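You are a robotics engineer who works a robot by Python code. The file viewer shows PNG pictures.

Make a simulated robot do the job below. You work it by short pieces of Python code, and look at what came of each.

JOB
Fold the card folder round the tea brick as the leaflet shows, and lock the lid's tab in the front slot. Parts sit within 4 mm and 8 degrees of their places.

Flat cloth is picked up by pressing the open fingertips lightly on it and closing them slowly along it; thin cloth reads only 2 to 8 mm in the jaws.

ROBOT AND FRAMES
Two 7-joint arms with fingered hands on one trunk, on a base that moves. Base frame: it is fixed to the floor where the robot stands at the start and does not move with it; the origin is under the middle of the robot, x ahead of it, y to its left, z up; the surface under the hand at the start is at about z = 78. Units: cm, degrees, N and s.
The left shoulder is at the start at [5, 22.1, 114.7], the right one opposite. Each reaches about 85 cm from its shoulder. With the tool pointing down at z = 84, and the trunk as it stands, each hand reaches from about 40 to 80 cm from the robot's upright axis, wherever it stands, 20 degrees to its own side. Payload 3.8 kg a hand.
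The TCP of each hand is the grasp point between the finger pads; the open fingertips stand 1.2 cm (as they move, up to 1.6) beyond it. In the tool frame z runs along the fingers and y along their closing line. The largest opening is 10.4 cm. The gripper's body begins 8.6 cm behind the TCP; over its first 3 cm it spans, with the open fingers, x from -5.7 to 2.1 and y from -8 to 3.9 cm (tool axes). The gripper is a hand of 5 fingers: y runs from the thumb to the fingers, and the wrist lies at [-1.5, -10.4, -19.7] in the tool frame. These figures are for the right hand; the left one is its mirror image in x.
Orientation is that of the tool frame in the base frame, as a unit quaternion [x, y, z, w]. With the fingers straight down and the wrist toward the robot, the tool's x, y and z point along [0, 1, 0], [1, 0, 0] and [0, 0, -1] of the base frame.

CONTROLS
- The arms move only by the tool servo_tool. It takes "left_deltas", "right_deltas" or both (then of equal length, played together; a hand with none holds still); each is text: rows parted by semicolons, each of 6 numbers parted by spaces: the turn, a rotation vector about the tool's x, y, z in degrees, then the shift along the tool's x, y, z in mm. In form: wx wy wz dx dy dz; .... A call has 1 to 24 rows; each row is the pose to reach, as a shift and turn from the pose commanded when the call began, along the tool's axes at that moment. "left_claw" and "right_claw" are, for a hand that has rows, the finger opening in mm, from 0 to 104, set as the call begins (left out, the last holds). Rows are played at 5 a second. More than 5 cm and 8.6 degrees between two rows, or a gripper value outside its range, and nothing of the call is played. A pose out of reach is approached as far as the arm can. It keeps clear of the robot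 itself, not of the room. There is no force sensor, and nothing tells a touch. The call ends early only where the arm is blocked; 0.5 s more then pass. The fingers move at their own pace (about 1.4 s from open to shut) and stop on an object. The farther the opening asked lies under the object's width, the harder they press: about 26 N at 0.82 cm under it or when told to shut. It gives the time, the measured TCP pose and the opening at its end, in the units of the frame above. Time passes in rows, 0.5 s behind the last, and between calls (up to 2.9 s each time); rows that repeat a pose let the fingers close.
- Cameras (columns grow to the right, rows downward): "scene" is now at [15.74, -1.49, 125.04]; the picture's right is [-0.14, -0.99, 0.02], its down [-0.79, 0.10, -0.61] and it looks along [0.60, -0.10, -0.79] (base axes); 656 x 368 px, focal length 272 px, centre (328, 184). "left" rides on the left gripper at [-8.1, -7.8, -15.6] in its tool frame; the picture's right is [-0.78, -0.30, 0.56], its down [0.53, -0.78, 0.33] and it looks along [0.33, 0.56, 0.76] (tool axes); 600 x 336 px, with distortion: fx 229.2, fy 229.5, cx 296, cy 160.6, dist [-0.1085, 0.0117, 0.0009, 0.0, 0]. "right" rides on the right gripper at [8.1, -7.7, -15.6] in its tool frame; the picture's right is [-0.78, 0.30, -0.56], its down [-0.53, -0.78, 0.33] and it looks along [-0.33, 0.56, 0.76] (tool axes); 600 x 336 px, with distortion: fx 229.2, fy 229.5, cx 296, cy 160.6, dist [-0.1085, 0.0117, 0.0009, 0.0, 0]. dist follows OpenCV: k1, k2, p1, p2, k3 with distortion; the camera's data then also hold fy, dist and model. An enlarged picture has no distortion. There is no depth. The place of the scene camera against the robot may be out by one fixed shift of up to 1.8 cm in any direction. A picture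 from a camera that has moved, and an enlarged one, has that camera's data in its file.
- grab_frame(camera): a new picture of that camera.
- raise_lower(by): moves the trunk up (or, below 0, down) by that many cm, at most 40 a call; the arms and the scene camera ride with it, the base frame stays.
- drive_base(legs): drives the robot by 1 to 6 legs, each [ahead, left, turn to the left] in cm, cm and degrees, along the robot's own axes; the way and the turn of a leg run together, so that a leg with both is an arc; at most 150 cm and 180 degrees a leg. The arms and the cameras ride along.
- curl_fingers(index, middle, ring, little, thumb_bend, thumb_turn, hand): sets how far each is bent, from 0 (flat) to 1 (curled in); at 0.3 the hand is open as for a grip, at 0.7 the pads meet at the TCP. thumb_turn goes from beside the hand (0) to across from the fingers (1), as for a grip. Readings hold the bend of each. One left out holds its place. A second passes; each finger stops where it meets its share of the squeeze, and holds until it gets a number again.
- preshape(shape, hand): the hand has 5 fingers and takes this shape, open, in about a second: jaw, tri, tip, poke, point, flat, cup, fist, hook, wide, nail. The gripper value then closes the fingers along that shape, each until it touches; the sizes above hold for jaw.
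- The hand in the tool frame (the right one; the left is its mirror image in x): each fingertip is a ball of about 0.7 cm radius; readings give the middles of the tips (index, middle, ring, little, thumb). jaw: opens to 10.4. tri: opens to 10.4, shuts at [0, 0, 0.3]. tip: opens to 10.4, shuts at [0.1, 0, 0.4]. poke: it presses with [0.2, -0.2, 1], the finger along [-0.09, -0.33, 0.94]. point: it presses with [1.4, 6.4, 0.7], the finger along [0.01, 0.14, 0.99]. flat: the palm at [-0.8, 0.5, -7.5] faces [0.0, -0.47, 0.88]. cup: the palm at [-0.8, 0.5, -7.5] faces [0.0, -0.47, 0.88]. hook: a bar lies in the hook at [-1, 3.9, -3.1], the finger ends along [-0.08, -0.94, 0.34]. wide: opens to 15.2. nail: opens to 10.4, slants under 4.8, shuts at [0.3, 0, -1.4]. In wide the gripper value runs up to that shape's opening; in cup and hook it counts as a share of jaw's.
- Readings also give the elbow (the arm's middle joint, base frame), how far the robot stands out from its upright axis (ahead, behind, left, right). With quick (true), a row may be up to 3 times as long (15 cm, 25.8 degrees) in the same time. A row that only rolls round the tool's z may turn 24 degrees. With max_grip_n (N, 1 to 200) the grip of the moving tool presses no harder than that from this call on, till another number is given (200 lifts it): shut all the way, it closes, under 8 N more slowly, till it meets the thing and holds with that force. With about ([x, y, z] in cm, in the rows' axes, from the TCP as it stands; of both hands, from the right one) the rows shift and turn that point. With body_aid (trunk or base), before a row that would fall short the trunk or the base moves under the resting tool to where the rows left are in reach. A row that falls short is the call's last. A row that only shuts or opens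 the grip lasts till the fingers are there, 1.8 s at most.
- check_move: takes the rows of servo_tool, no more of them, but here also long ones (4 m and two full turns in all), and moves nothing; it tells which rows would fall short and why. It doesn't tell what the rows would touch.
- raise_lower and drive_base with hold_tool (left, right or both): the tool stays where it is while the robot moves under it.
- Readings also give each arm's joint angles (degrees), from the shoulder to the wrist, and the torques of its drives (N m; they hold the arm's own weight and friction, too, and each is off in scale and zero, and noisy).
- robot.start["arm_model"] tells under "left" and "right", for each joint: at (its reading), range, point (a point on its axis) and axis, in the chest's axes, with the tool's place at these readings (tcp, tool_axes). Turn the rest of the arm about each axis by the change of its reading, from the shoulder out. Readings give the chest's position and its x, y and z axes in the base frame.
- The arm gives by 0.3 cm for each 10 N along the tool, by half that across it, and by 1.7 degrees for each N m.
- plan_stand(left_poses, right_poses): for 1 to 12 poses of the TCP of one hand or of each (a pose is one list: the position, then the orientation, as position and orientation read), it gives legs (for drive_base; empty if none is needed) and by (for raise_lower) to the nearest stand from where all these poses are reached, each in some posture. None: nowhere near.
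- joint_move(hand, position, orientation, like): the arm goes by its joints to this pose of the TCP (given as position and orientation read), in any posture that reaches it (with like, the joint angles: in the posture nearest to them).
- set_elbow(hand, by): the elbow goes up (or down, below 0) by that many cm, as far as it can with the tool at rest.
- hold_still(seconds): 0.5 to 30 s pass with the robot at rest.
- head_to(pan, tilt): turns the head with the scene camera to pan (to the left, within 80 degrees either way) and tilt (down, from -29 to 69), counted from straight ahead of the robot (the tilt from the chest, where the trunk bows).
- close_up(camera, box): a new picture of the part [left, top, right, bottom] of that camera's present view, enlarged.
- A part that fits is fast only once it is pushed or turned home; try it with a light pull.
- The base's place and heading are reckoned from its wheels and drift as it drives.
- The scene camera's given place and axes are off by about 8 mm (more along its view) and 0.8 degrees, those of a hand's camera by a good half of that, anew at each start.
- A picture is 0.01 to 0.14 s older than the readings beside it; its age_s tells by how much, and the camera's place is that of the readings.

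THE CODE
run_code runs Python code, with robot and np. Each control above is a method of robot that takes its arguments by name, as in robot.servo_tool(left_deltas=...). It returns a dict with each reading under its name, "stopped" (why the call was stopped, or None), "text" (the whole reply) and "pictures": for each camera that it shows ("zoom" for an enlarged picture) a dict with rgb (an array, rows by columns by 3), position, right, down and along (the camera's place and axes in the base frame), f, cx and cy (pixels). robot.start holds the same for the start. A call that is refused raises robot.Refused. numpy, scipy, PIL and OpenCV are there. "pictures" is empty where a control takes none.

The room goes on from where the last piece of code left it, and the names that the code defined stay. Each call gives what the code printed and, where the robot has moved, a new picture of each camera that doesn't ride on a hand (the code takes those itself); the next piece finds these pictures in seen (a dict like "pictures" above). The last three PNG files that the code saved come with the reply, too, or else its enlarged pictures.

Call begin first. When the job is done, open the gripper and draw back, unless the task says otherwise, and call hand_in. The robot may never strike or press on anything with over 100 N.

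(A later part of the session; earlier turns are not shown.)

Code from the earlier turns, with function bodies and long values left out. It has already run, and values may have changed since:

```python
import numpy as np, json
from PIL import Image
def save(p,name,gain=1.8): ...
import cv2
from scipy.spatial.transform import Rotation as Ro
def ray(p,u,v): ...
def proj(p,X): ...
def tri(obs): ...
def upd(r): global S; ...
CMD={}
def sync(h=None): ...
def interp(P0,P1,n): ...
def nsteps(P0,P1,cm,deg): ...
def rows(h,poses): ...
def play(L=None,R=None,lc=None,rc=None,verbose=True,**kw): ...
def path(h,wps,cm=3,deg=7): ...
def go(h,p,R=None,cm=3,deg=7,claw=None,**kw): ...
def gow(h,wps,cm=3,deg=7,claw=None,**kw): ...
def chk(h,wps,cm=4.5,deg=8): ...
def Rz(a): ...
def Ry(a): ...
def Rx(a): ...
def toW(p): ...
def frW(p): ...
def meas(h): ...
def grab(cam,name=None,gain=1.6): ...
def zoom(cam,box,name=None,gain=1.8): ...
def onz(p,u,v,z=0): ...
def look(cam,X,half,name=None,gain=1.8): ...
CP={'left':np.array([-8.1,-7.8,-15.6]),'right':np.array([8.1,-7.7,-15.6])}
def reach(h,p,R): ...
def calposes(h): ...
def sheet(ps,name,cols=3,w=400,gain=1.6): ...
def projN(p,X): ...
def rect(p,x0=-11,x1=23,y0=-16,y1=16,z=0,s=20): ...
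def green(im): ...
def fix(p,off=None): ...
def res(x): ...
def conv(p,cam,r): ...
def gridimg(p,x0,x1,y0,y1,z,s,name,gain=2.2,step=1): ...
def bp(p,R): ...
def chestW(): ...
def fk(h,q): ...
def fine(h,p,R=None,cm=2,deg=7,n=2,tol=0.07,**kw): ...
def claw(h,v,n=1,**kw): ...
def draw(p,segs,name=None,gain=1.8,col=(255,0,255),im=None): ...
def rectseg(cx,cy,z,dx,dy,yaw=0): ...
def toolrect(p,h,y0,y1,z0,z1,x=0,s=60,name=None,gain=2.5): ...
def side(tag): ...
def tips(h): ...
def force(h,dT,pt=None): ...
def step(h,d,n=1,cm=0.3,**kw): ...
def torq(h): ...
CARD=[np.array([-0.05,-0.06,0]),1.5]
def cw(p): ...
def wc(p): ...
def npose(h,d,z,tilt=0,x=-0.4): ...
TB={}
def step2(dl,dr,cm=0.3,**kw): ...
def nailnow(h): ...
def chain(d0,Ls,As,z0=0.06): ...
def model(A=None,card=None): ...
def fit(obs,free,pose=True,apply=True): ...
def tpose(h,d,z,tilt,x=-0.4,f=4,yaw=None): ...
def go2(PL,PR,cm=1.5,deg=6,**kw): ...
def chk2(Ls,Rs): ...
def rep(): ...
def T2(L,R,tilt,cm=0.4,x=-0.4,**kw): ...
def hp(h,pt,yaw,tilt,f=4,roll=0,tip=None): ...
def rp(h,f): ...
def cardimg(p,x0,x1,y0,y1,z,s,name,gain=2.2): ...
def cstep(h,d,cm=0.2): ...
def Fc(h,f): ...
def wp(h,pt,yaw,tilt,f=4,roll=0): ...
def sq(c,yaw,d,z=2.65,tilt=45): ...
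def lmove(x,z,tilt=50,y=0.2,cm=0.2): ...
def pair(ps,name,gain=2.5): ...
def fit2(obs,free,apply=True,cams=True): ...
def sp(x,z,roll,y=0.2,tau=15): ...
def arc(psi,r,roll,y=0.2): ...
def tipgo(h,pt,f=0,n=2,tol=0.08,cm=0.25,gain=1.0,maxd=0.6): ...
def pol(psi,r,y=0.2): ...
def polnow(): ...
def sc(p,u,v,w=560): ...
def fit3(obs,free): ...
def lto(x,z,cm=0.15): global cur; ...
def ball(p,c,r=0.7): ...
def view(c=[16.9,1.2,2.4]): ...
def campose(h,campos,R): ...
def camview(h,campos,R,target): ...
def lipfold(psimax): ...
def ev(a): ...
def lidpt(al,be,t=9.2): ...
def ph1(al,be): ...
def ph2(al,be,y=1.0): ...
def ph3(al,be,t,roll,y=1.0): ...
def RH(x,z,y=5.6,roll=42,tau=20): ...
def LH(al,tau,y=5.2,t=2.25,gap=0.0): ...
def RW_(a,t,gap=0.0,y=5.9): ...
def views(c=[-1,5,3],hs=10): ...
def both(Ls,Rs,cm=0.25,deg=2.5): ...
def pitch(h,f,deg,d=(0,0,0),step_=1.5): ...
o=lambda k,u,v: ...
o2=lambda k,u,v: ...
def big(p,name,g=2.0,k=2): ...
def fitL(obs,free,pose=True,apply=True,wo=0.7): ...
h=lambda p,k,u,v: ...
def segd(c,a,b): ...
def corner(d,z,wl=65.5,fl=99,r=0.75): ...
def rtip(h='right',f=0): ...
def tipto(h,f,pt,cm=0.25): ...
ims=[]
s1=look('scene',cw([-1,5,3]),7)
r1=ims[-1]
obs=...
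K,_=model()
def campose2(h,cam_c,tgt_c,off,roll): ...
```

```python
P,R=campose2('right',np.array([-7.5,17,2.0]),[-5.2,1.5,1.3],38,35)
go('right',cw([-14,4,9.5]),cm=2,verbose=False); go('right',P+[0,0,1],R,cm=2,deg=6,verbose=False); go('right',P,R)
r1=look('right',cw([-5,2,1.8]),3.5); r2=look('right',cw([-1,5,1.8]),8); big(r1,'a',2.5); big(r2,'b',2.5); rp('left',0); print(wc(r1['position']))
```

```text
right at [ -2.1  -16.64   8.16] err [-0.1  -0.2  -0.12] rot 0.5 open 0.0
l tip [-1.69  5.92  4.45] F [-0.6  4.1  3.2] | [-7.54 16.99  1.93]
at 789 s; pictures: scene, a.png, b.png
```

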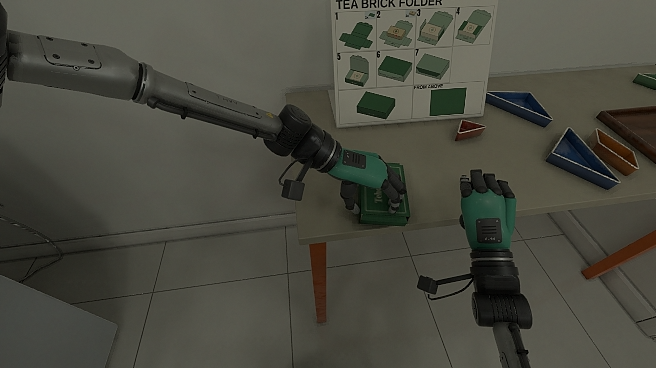

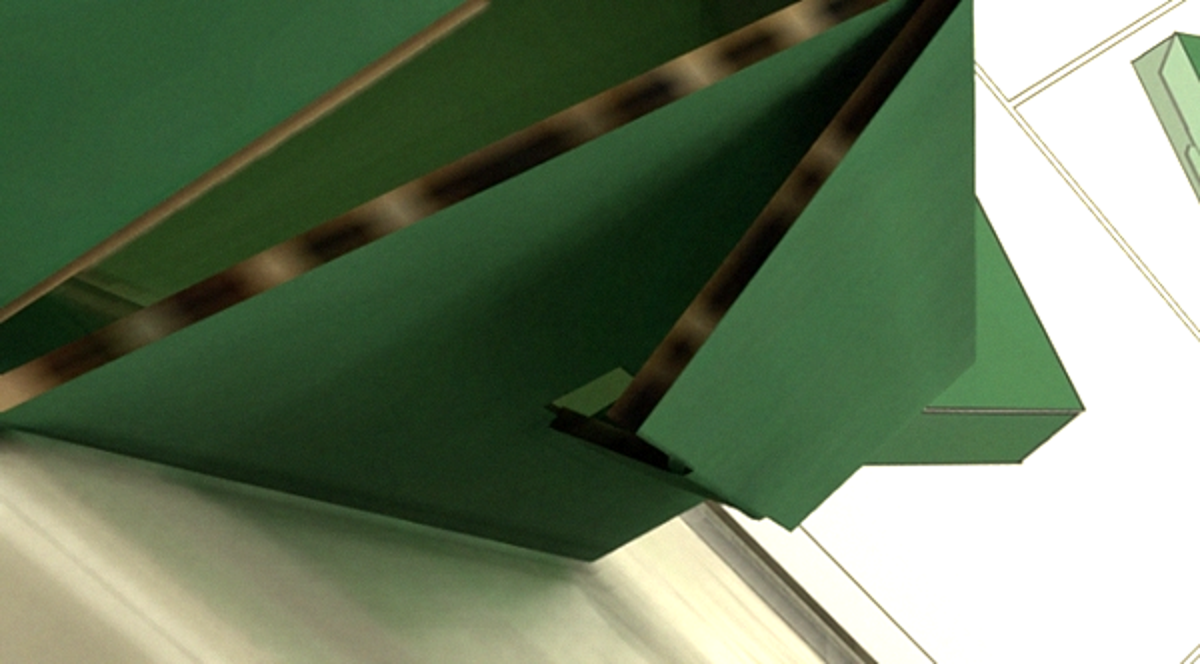

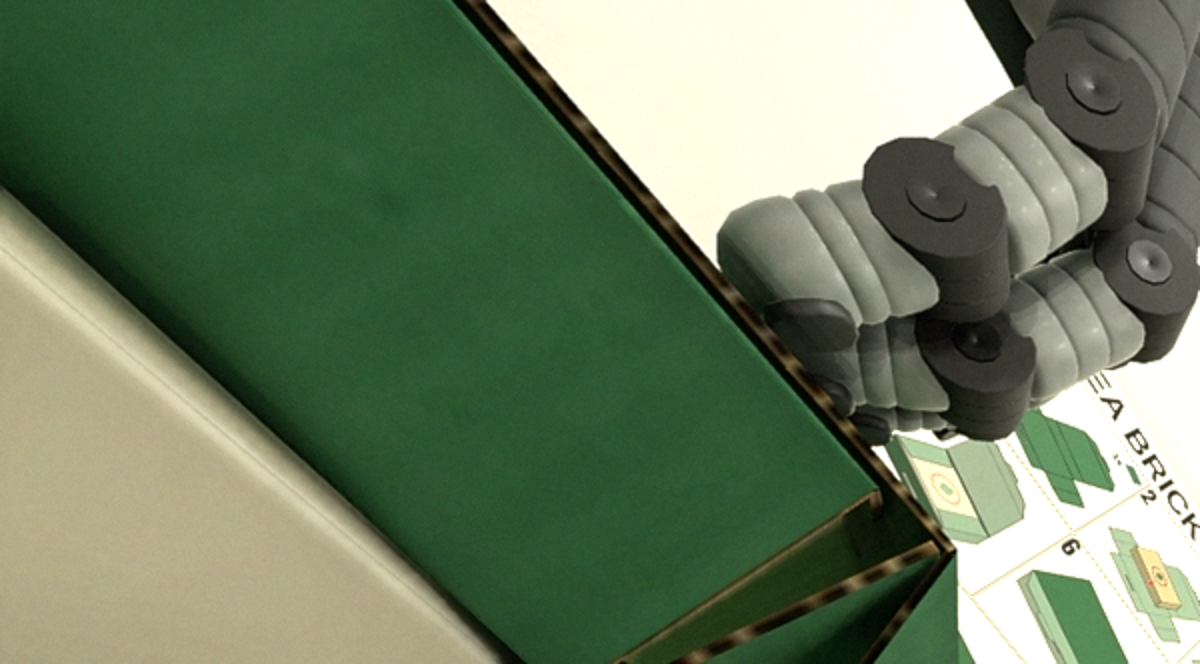

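```python
def upright(p,X,half,gain=2.5,size=(1200,800),gamma=1.0):
    C=p['position']; D=np.array(X)-C; dist=np.linalg.norm(D); D/=dist
    up=np.array([0,0,1.])-D[2]*D; up/=np.linalg.norm(up); rt=np.cross(D,up); f=size[0]/2/(half/dist)
    q=dict(p); q.update(right=rt,down=-up,along=D,f=f,cx=size[0]/2,cy=size[1]/2)
    Kp=np.array([[p['f'],0,p['cx']],[0,p['f'],p['cy']],[0,0,1]]); Kq=np.array([[f,0,size[0]/2],[0,f,size[1]/2],[0,0,1]])
    H=Kq@np.array([rt,-up,D])@np.array([p['right'],p['down'],p['along']]).T@np.linalg.inv(Kp)
    q['rgb']=cv2.warpPerspective(p['rgb'],H,size,flags=cv2.INTER_CUBIC); return q
def sv(q,name,gain=2.5,gamma=0.7,segs=None):
    im=(255*np.clip(q['rgb']*float(gain)/255,0,1)**gamma).astype(np.uint8)
    if segs is not None: im=draw(q,segs,im=im.copy())
    Image.fromarray(im).save(name+'.png'); return im
print({k:v for k,v in r1.items() if k!='rgb'})
X=cw([-5.2,1.7,1.3]); r3=look('right',X,2.2); q=upright(r3,X,1.6); sv(q,'a',3,0.55)
q1=upright(r1,cw([-5.2,3,1.8]),2.8); sv(q1,'b',2.5,0.6,segs=model()[1])
```

```text
{'position': array([-17.87,  -7.72,   1.93]), 'right': array([-0.56, -0.53,  0.64]), 'down': array([ 0.02, -0.78, -0.62]), 'along': array([ 0.83, -0.33,  0.45]), 'f': 1049.8, 'cx': 1132.2, 'cy': 229.8, 'age_s': 0.045, 'cam': 'right', 'tool': (array([ -2.1 , -16.64,   8.16]), Rotation.from_matrix(array([[ 0.14,  0.28,  0.95],
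                            [ 0.94,  0.27, -0.22],
                            [-0.32,  0.92, -0.22]]))), 'fixed': True}
at 789 s; pictures: a.png, b.png
```

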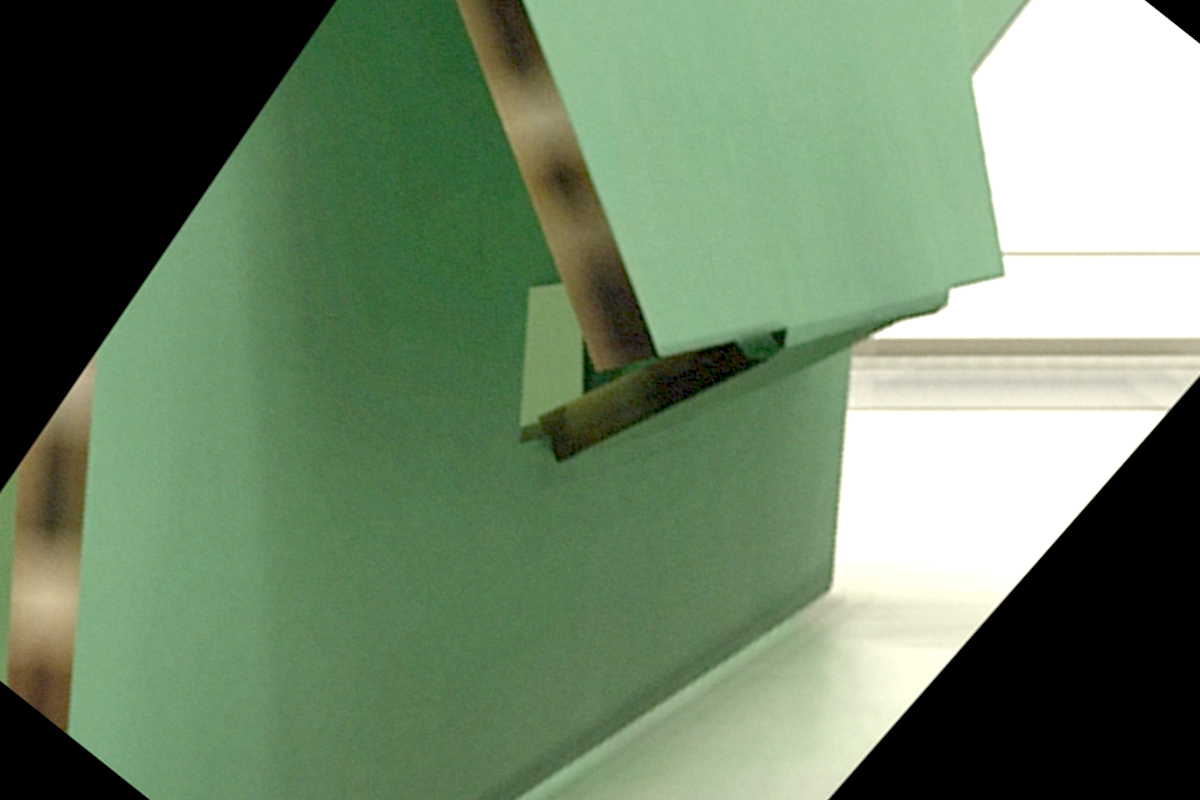

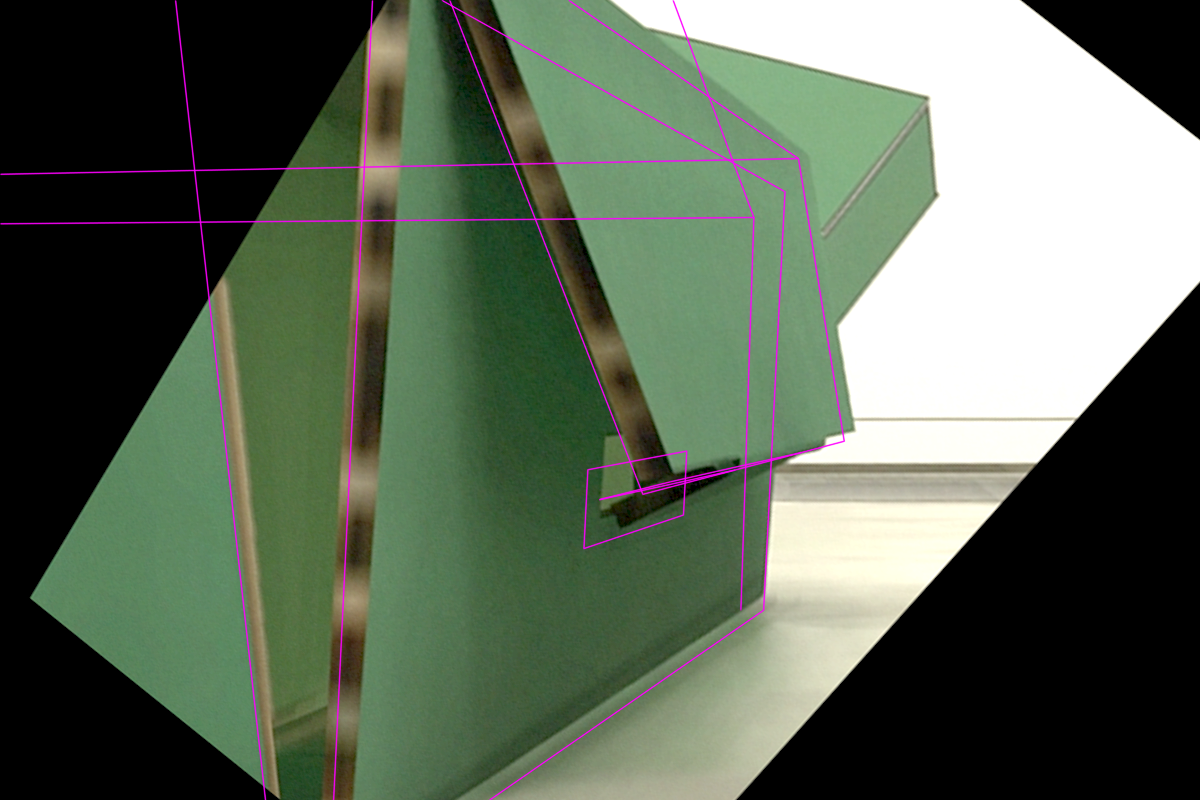

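```python
ims=[]
def tabview(half=1.8,X=None):
    X=cw([-5.2,1.7,1.4]) if X is None else X
    q=upright(look('right',X,half*1.4),X,half,size=(600,368)); return (255*np.clip(q['rgb']*2.5/255,0,1)**0.6).astype(np.uint8)
for i in range(3):
    pitch('left',4,-1.1,step_=0.6); upd(robot.hold_still(seconds=0.5)); rp('left',0); print()
    ims.append(tabview())
pair(ims,'a')
```

```text
l tip [-1.61  6.01  4.55] F [0.3 3.8 2.4] | 
l tip [-1.44  5.99  4.56] F [-0.8  3.3 -0.8] | 
l tip [-1.38  5.89  4.58] F [-0.7  2.9 -0.4] |
at 792 s; pictures: scene, a.png
```

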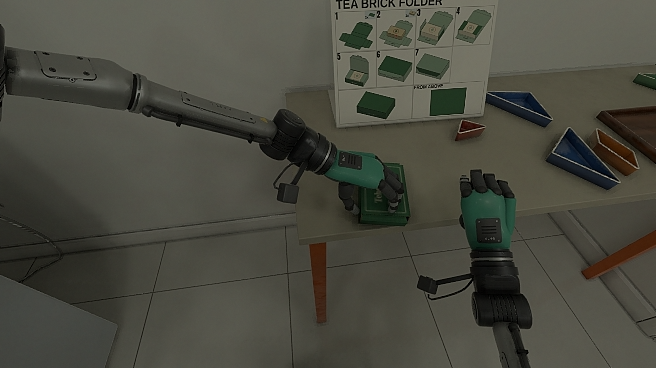

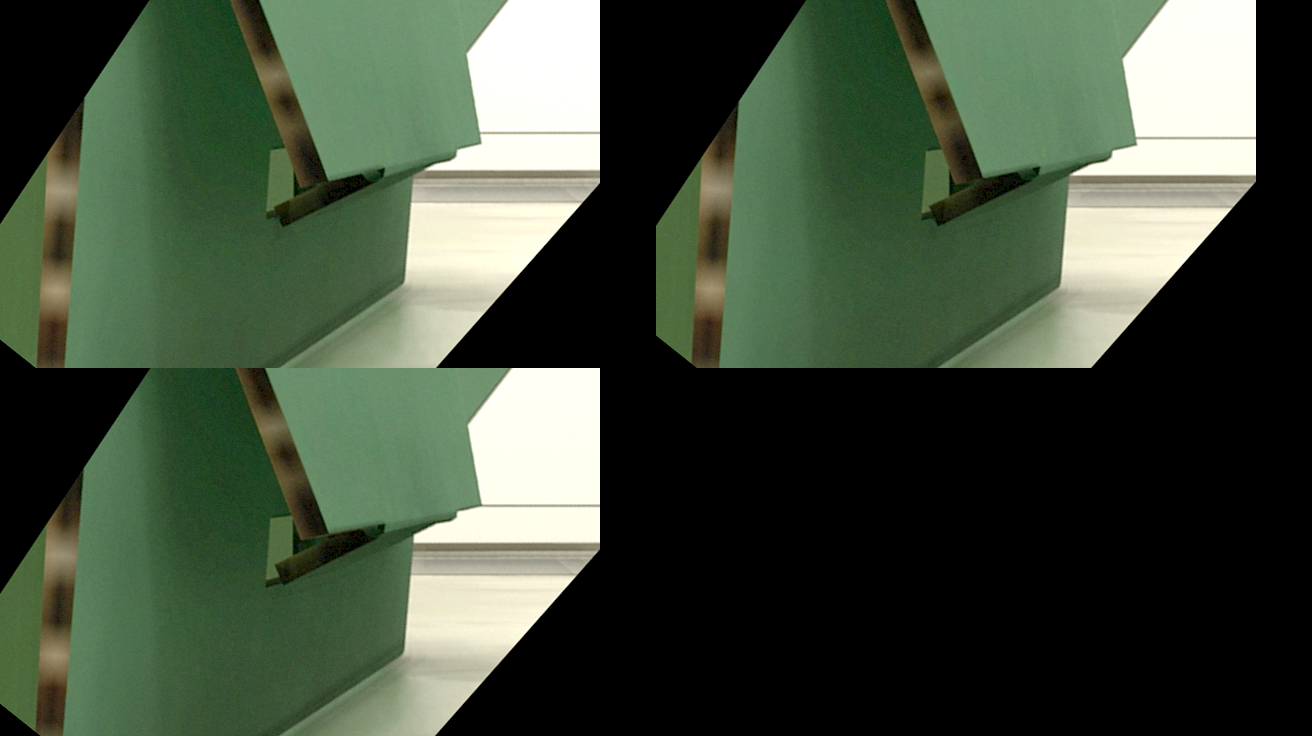

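```python
ims=[]
for i in range(2):
    pitch('left',4,-0.6,step_=0.6); upd(robot.hold_still(seconds=0.8)); rp('left',0); print()
    ims.append(tabview())
pair(ims,'a')
```

```text
l tip [-1.5   5.99  4.72] F [-1.3  2.7 -0.8] | 
l tip [-1.33  5.99  4.69] F [-1.2  2.2 -0.2] |
at 795 s; pictures: scene, a.png
```

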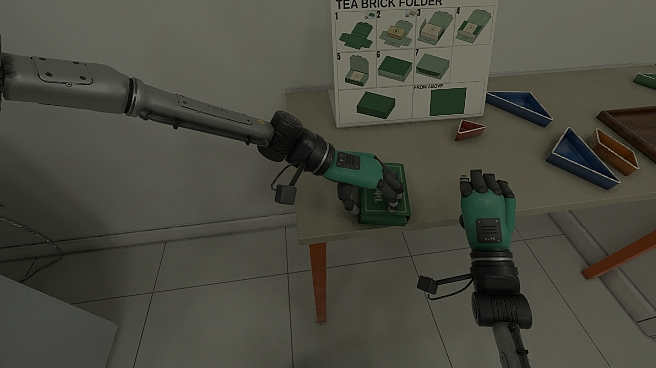

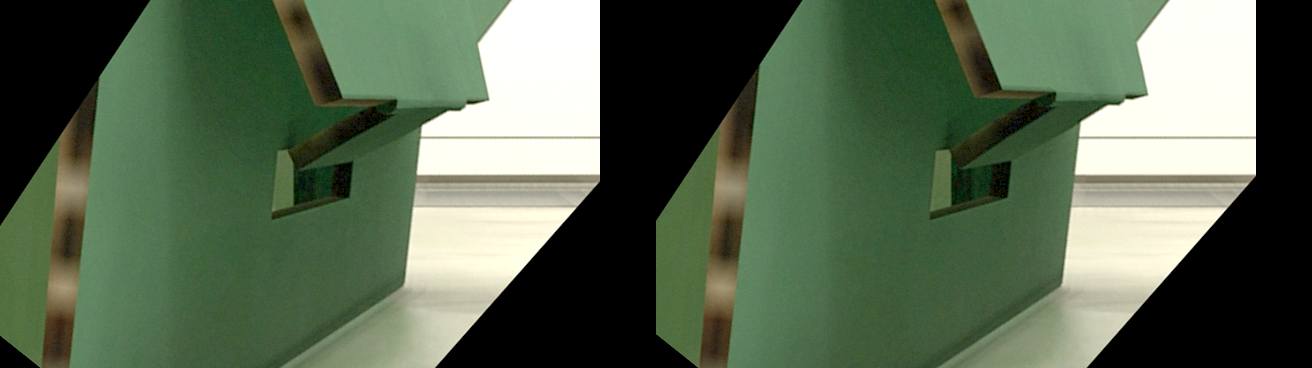

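```python
ims=[]
for i in range(2):
    pitch('left',4,0.7,step_=0.7); upd(robot.hold_still(seconds=0.8)); rp('left',0); print()
    ims.append(tabview())
X=cw([-3,6,3.3]); q=upright(look('right',X,5),X,3.5,size=(600,368)); ims.append((255*np.clip(q['rgb']*2.0/255,0,1)**0.7).astype(np.uint8))
pair(ims,'a')
```

```text
l tip [-1.59  6.03  4.69] F [-0.1  2.9 -0.4] | 
l tip [-1.57  6.06  4.56] F [-0.9  2.7 -0.5] |
at 798 s; pictures: scene, a.png
```

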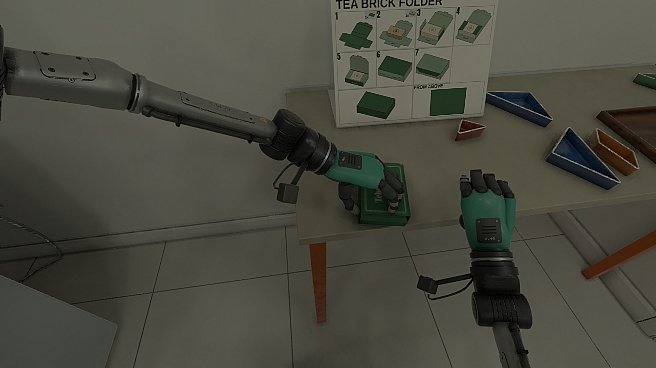

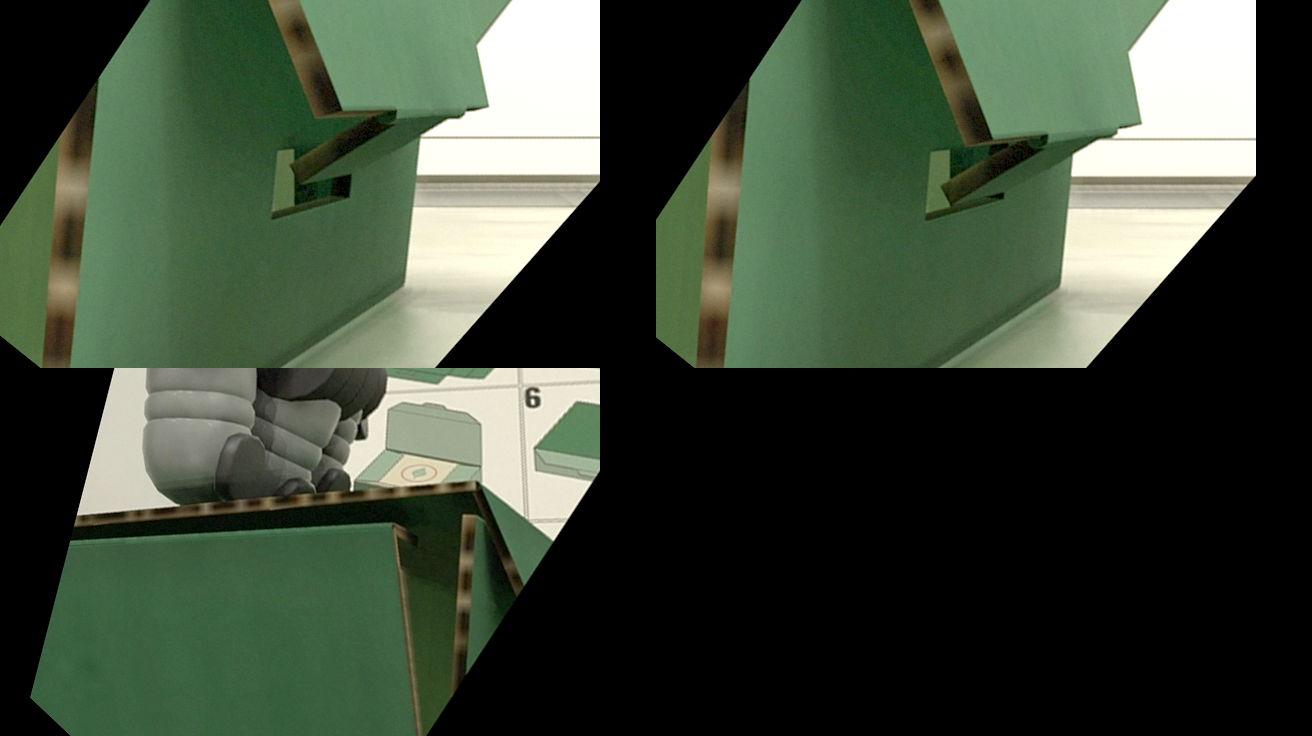

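```python
ims=[]
for i in range(2):
    cstep('left',[0.1,0,0.01],0.05); upd(robot.hold_still(seconds=0.5)); rp('left',0); print()
    ims.append(tabview())
def vw(X,half,cam='right',g=2.0,size=(600,368)):
    X=cw(X); q=upright(look(cam,X,half*1.45),X,half,size=size); return (255*np.clip(q['rgb']*g/255,0,1)**0.7).astype(np.uint8)
ims.append(vw([-4,6,3],3)); ims.append(look('scene',cw([-1,5,3]),7))
pair(ims,'a',2.0)
```

```text
l tip [-1.4   6.02  4.6 ] F [ 0.3  2.9 -0.5] | 
l tip [-1.34  5.96  4.69] F [-0.3  3.3  0.3] |
at 801 s; pictures: scene, a.png
```

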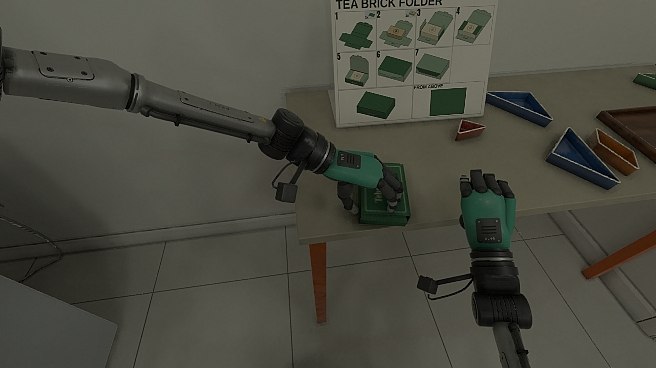

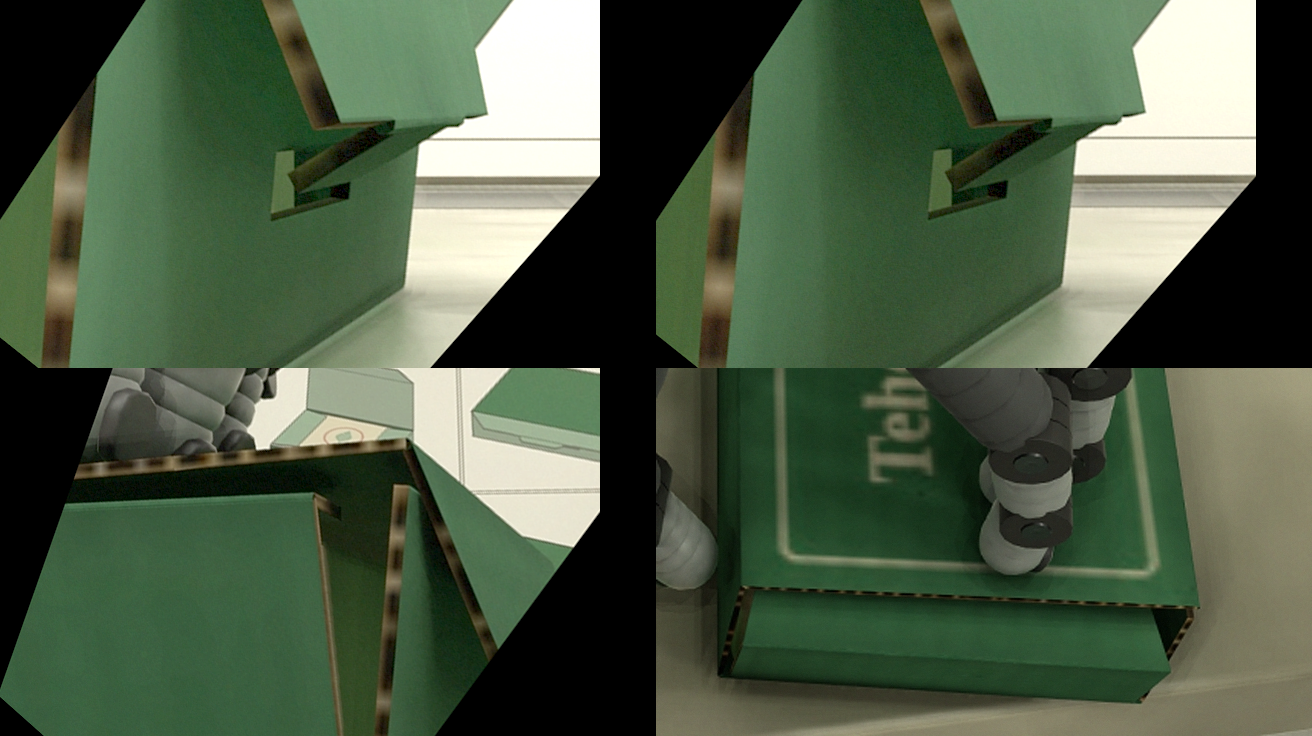

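```python
VP=CMD['right']
def topush(x=-7.3,z=1.95,y=1.5):
    P,R=RH(-13,8,y+1.5,38,20); go('right',P,R,cm=2.5,deg=7,verbose=False)
    P,R=RH(-9,z+1.0,y,38,20); go('right',P,R,cm=2,verbose=False)
    P,R=RH(x,z,y,38,20); fine('right',P,R,cm=0.7)
def toview(cam=[-7.5,17,2.0],tgt=[-5.2,1.5,1.3]):
    P,R=campose2('right',np.array(cam,float),tgt,38,35)
    go('right',cw([-10,3,4.5]),cm=1.5,verbose=False); go('right',cw([-14,3,9]),cm=2.5,verbose=False); go('right',P+[0,0,1],R,cm=2,deg=7,verbose=False); go('right',P,R,verbose=False)
topush(); TB['right']=torq('right')
ims=[]
for x in (-6.9,-6.65,-6.5):
    tipto('right',0,[x,1.5,1.95],0.12); rp('right',0); print(); ims.append(look('right',cw([-5.3,3.8,2.3]),3.5))
ims.append(look('scene',cw([-4,4,2.5]),5)); pair(ims,'a',2.2)
```

```text
right at [-2.61 -8.93  2.13] err [-0.11  0.09  0.13] rot 0.5 open 0.0
r tip [-6.87  1.65  1.86] F [-0.3  0.5  0.1] | 
r tip [-6.6   1.55  1.98] F [-0.2 -0.7 -0.5] | 
r tip [-6.38  1.58  1.99] F [-1.5  1.9  1.3] |
at 810 s; pictures: scene, a.png
```

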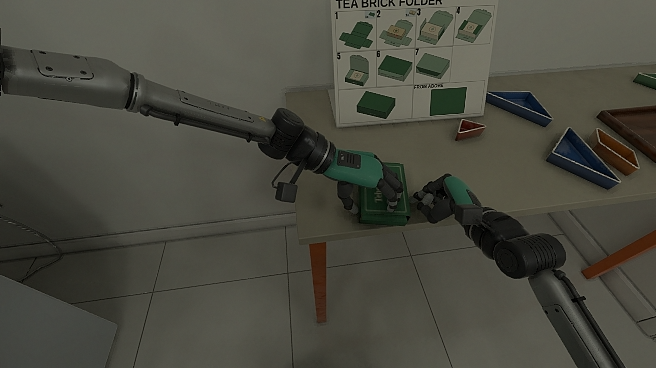

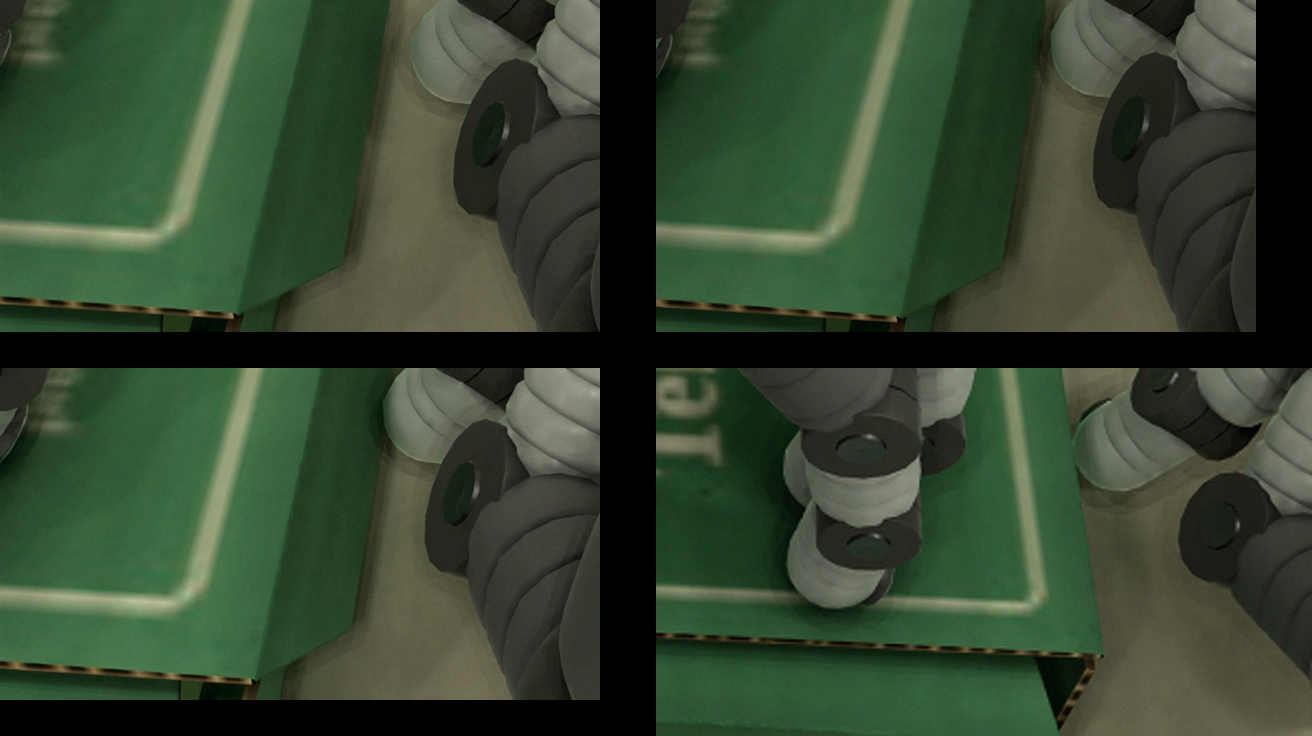

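```python
ims=[]
tipto('right',0,[-6.33,1.5,1.95],0.06); rp('right',0); print(); ims.append(look('right',cw([-5.3,3.8,2.3]),3.5))
cstep('right',[-0.8,0,0],0.2); ims.append(look('right',cw([-5.3,3.8,2.3]),3.5))
toview(); ims.append(tabview()); ims.append(vw([-4,6,3],3)); pair(ims,'a',2.2); rp('left',0)
```

```text
r tip [-6.31  1.57  1.94] F [-1.2  1.8  0.9] | 
l tip [-1.32  5.94  4.69] F [-0.7  2.8 -0.6] |
at 817 s; pictures: scene, a.png
```

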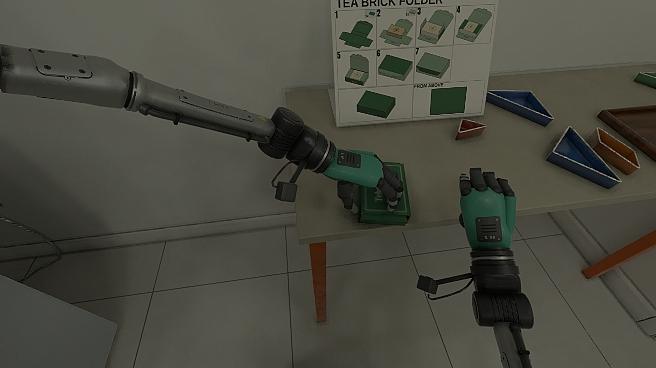

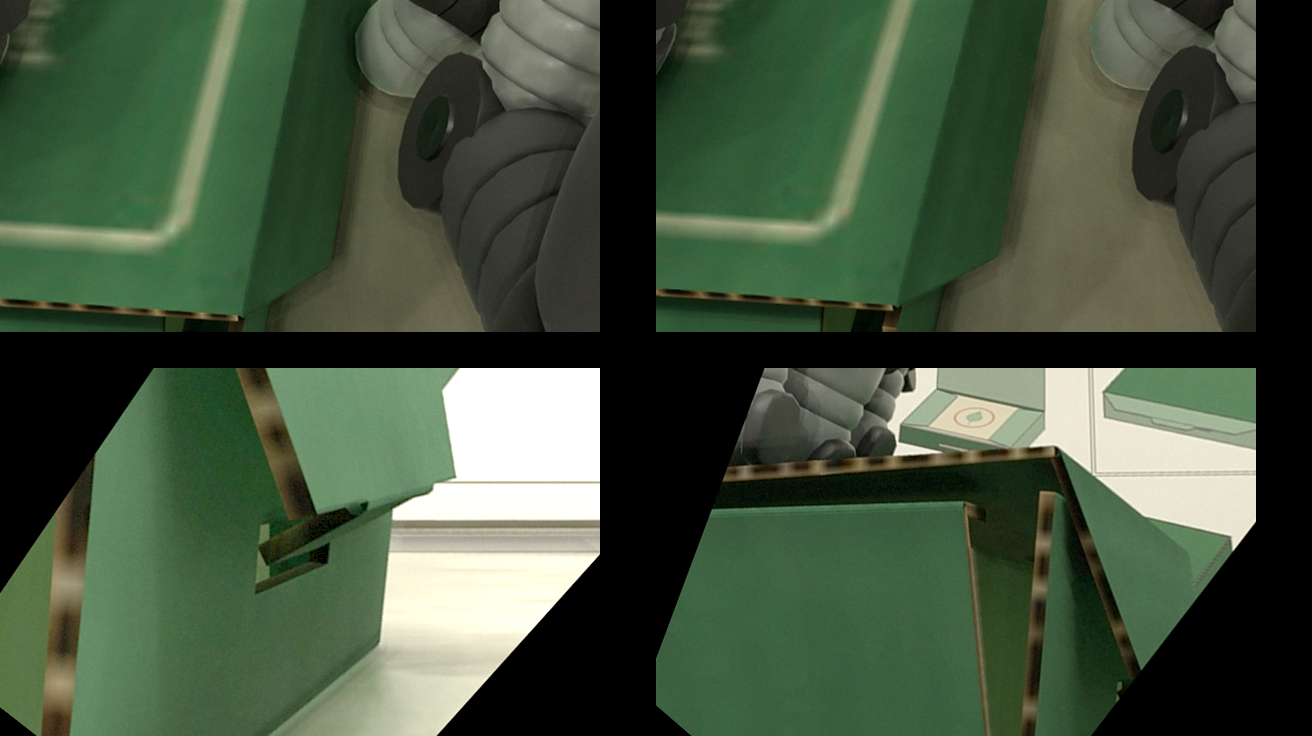

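```python
ims=[]
for i in range(4):
    pitch('left',4,0.8,step_=0.4); upd(robot.hold_still(seconds=0.5)); rp('left',0); print()
    ims.append(tabview(1.3))
pair(ims,'a')
```

```text
l tip [-1.3   6.03  4.62] F [ 0.1  3.4 -0.4] | 
l tip [-1.36  5.98  4.56] F [-1.   3.5 -0.2] | 
l tip [-1.25  5.85  4.46] F [-0.   2.4  2.2] | 
l tip [-1.32  5.87  4.5 ] F [-1.5  2.8  3.5] |
at 822 s; pictures: scene, a.png
```

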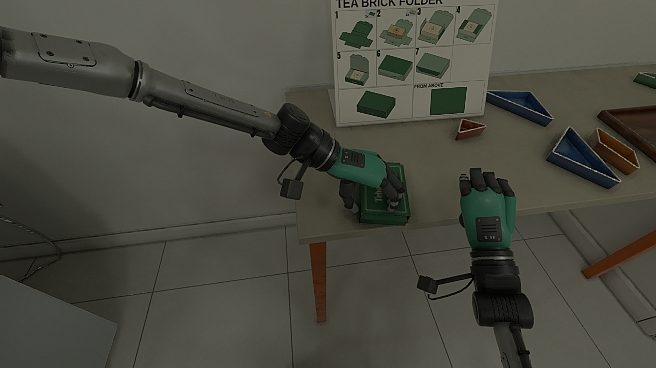

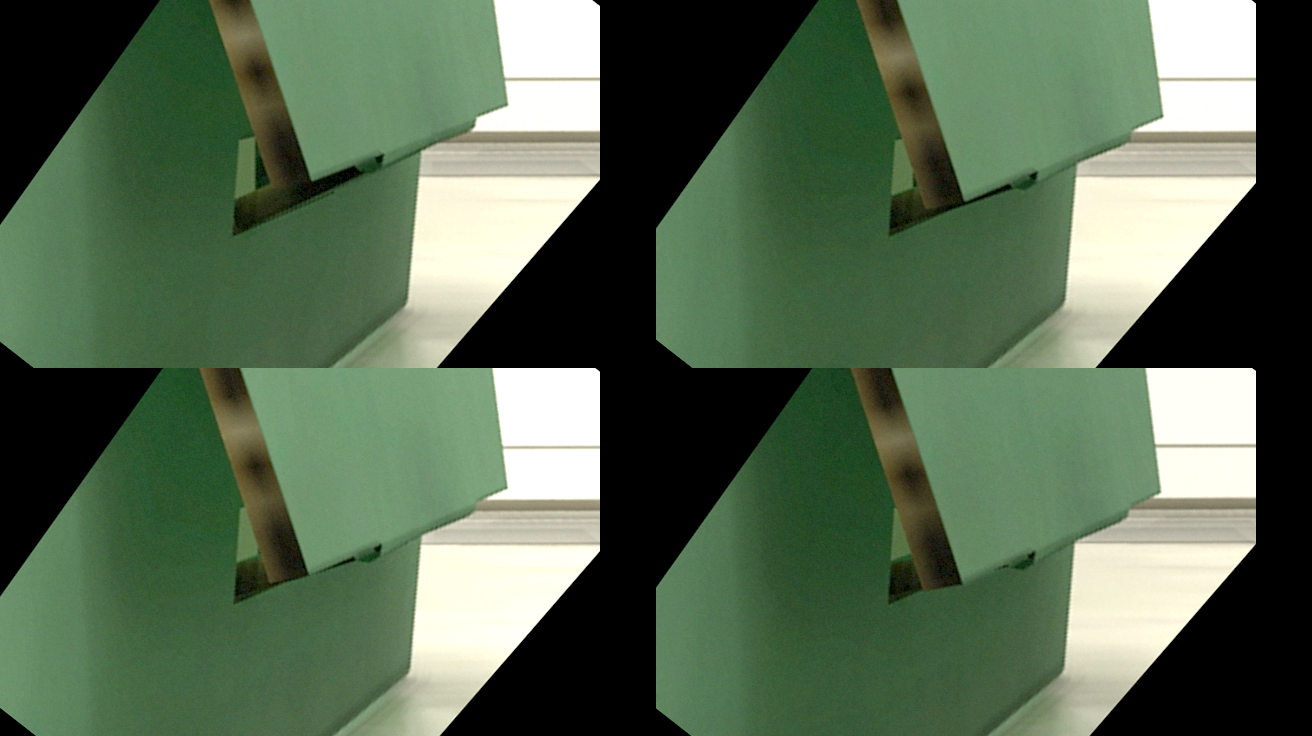

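```python
topush(y=0.5); TB['right']=torq('right')
ims=[]
for x in (-6.4,-6.15,-5.95,-5.8):
    tipto('right',0,[x,0.5,1.95],0.08); rp('right',0); rp('left',0); print(); ims.append(look('right',cw([-5.3,3.3,2.3]),4))
    if Fc('right',0)[0]<-5: break
ims.append(look('scene',cw([-1,4,2.5]),8)); pair(ims,'a',2.2)
```

```text
right at [-1.54 -9.03  2.  ] err [-0.03  0.06  0.  ] rot 0.2 open 0.0
r tip [-6.53  0.51  2.05] F [-1.5  1.6  1.1] | l tip [-1.31  5.97  4.48] F [-1.   2.8  4. ] | 
r tip [-6.25  0.56  1.78] F [-1.4  1.1  0.7] | l tip [-1.37  5.91  4.5 ] F [-1.6  3.   2.3] | 
r tip [-6.07  0.6   1.92] F [-1.4  0.5  0.4] | l tip [-1.49  5.95  4.42] F [-1.4  2.9  3. ] | 
r tip [-5.94  0.54  1.96] F [-2.5  1.3  1.2] | l tip [-1.49  5.95  4.42] F [-1.1  3.1  2.9] |
at 833 s; pictures: scene, a.png
```

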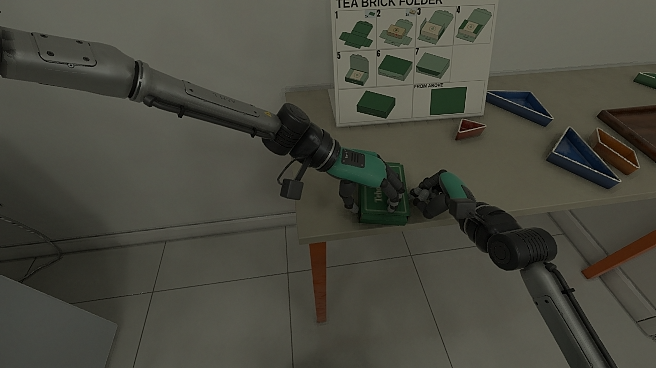

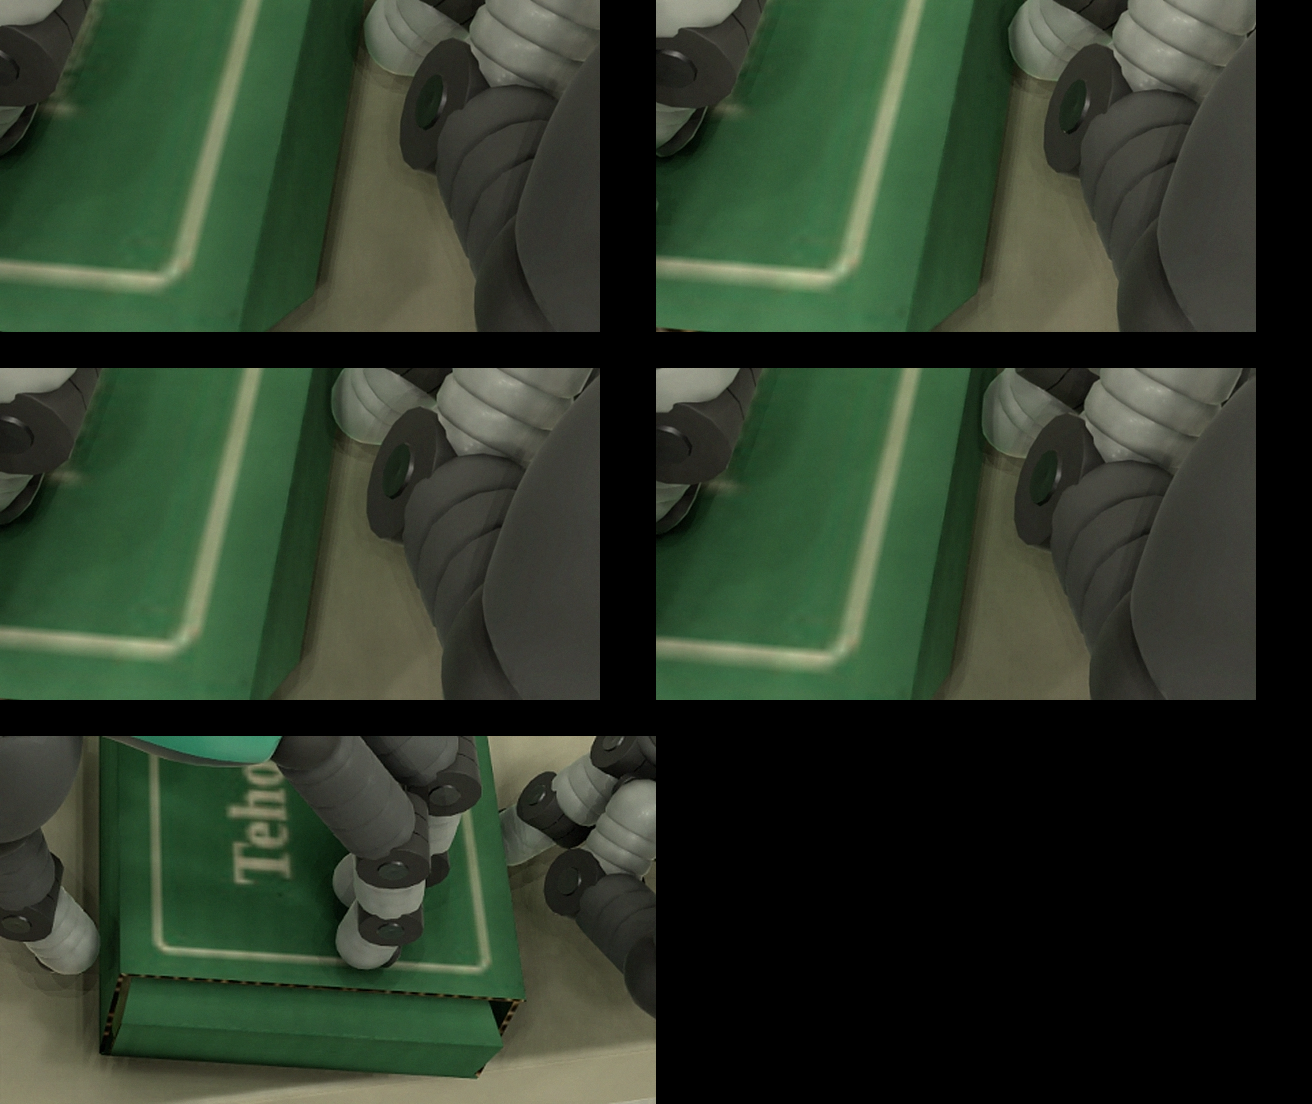

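```python
ims=[]
for x in (-5.68,-5.55):
    tipto('right',0,[x,0.5,1.95],0.06); rp('right',0); rp('left',0); print(); ims.append(look('right',cw([-5.3,4.5,2.3]),4))
    if Fc('right',0)[0]<-4.5: break
cstep('right',[-1.0,0,0],0.2); ims.append(look('right',cw([-5.3,4.5,2.3]),4))
toview(); ims.append(tabview()); ims.append(vw([-5,5,2],3.2)); ims.append(look('scene',cw([-1,4,2.5]),8)); pair(ims,'a',2.2); rp('left',0)
```

```text
r tip [-5.91  0.69  1.92] F [-4.   1.5  1. ] | l tip [-1.5   5.95  4.43] F [-0.8  3.5  2.5] | 
r tip [-5.67  0.11  1.71] F [-3.5  2.2  1.5] | l tip [-1.47  5.94  4.4 ] F [-0.3  2.9  2.6] | 
l tip [-1.36  5.94  4.42] F [-0.9  3.6  2.9] |
at 842 s; pictures: scene, a.png
```

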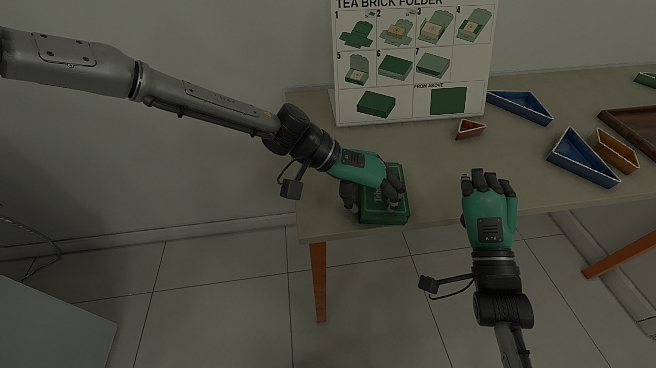

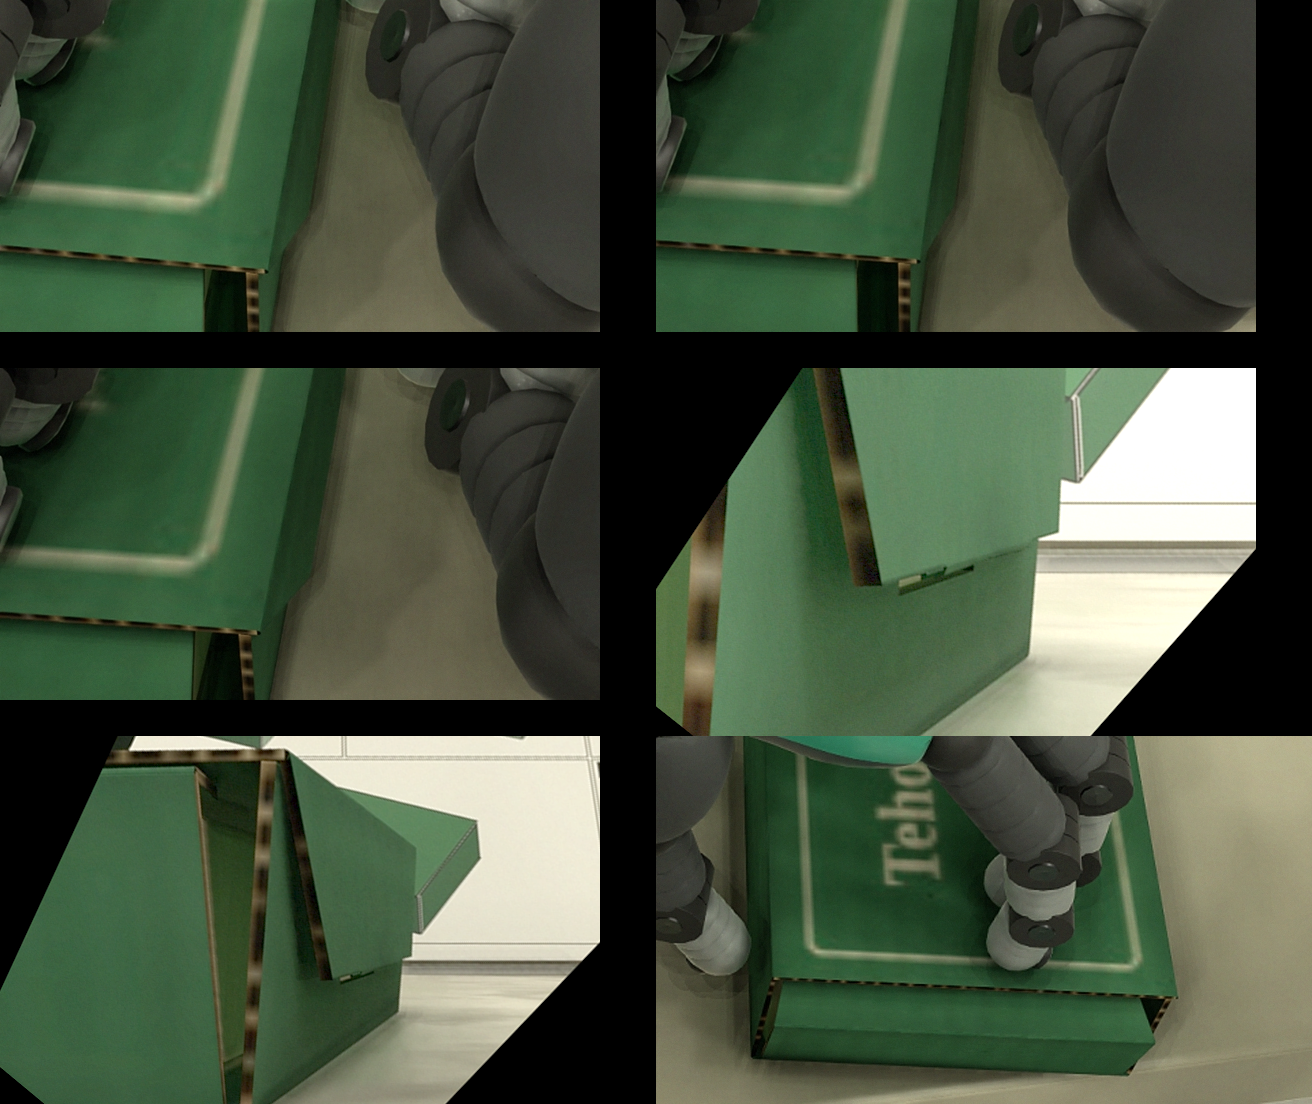

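```python
ims=[]
for d in (-2.5,-2.5):
    pitch('left',4,d,step_=0.6); upd(robot.hold_still(seconds=0.5)); rp('left',0); print()
    ims.append(tabview()); ims.append(vw([-4,5.5,2.5],3.5))
pair(ims,'a')
```

```text
l tip [-1.3   5.9   4.52] F [-0.2  3.  -0.5] | 
l tip [-1.2   6.03  4.77] F [0.9 3.  0.1] |
at 846 s; pictures: scene, a.png
```

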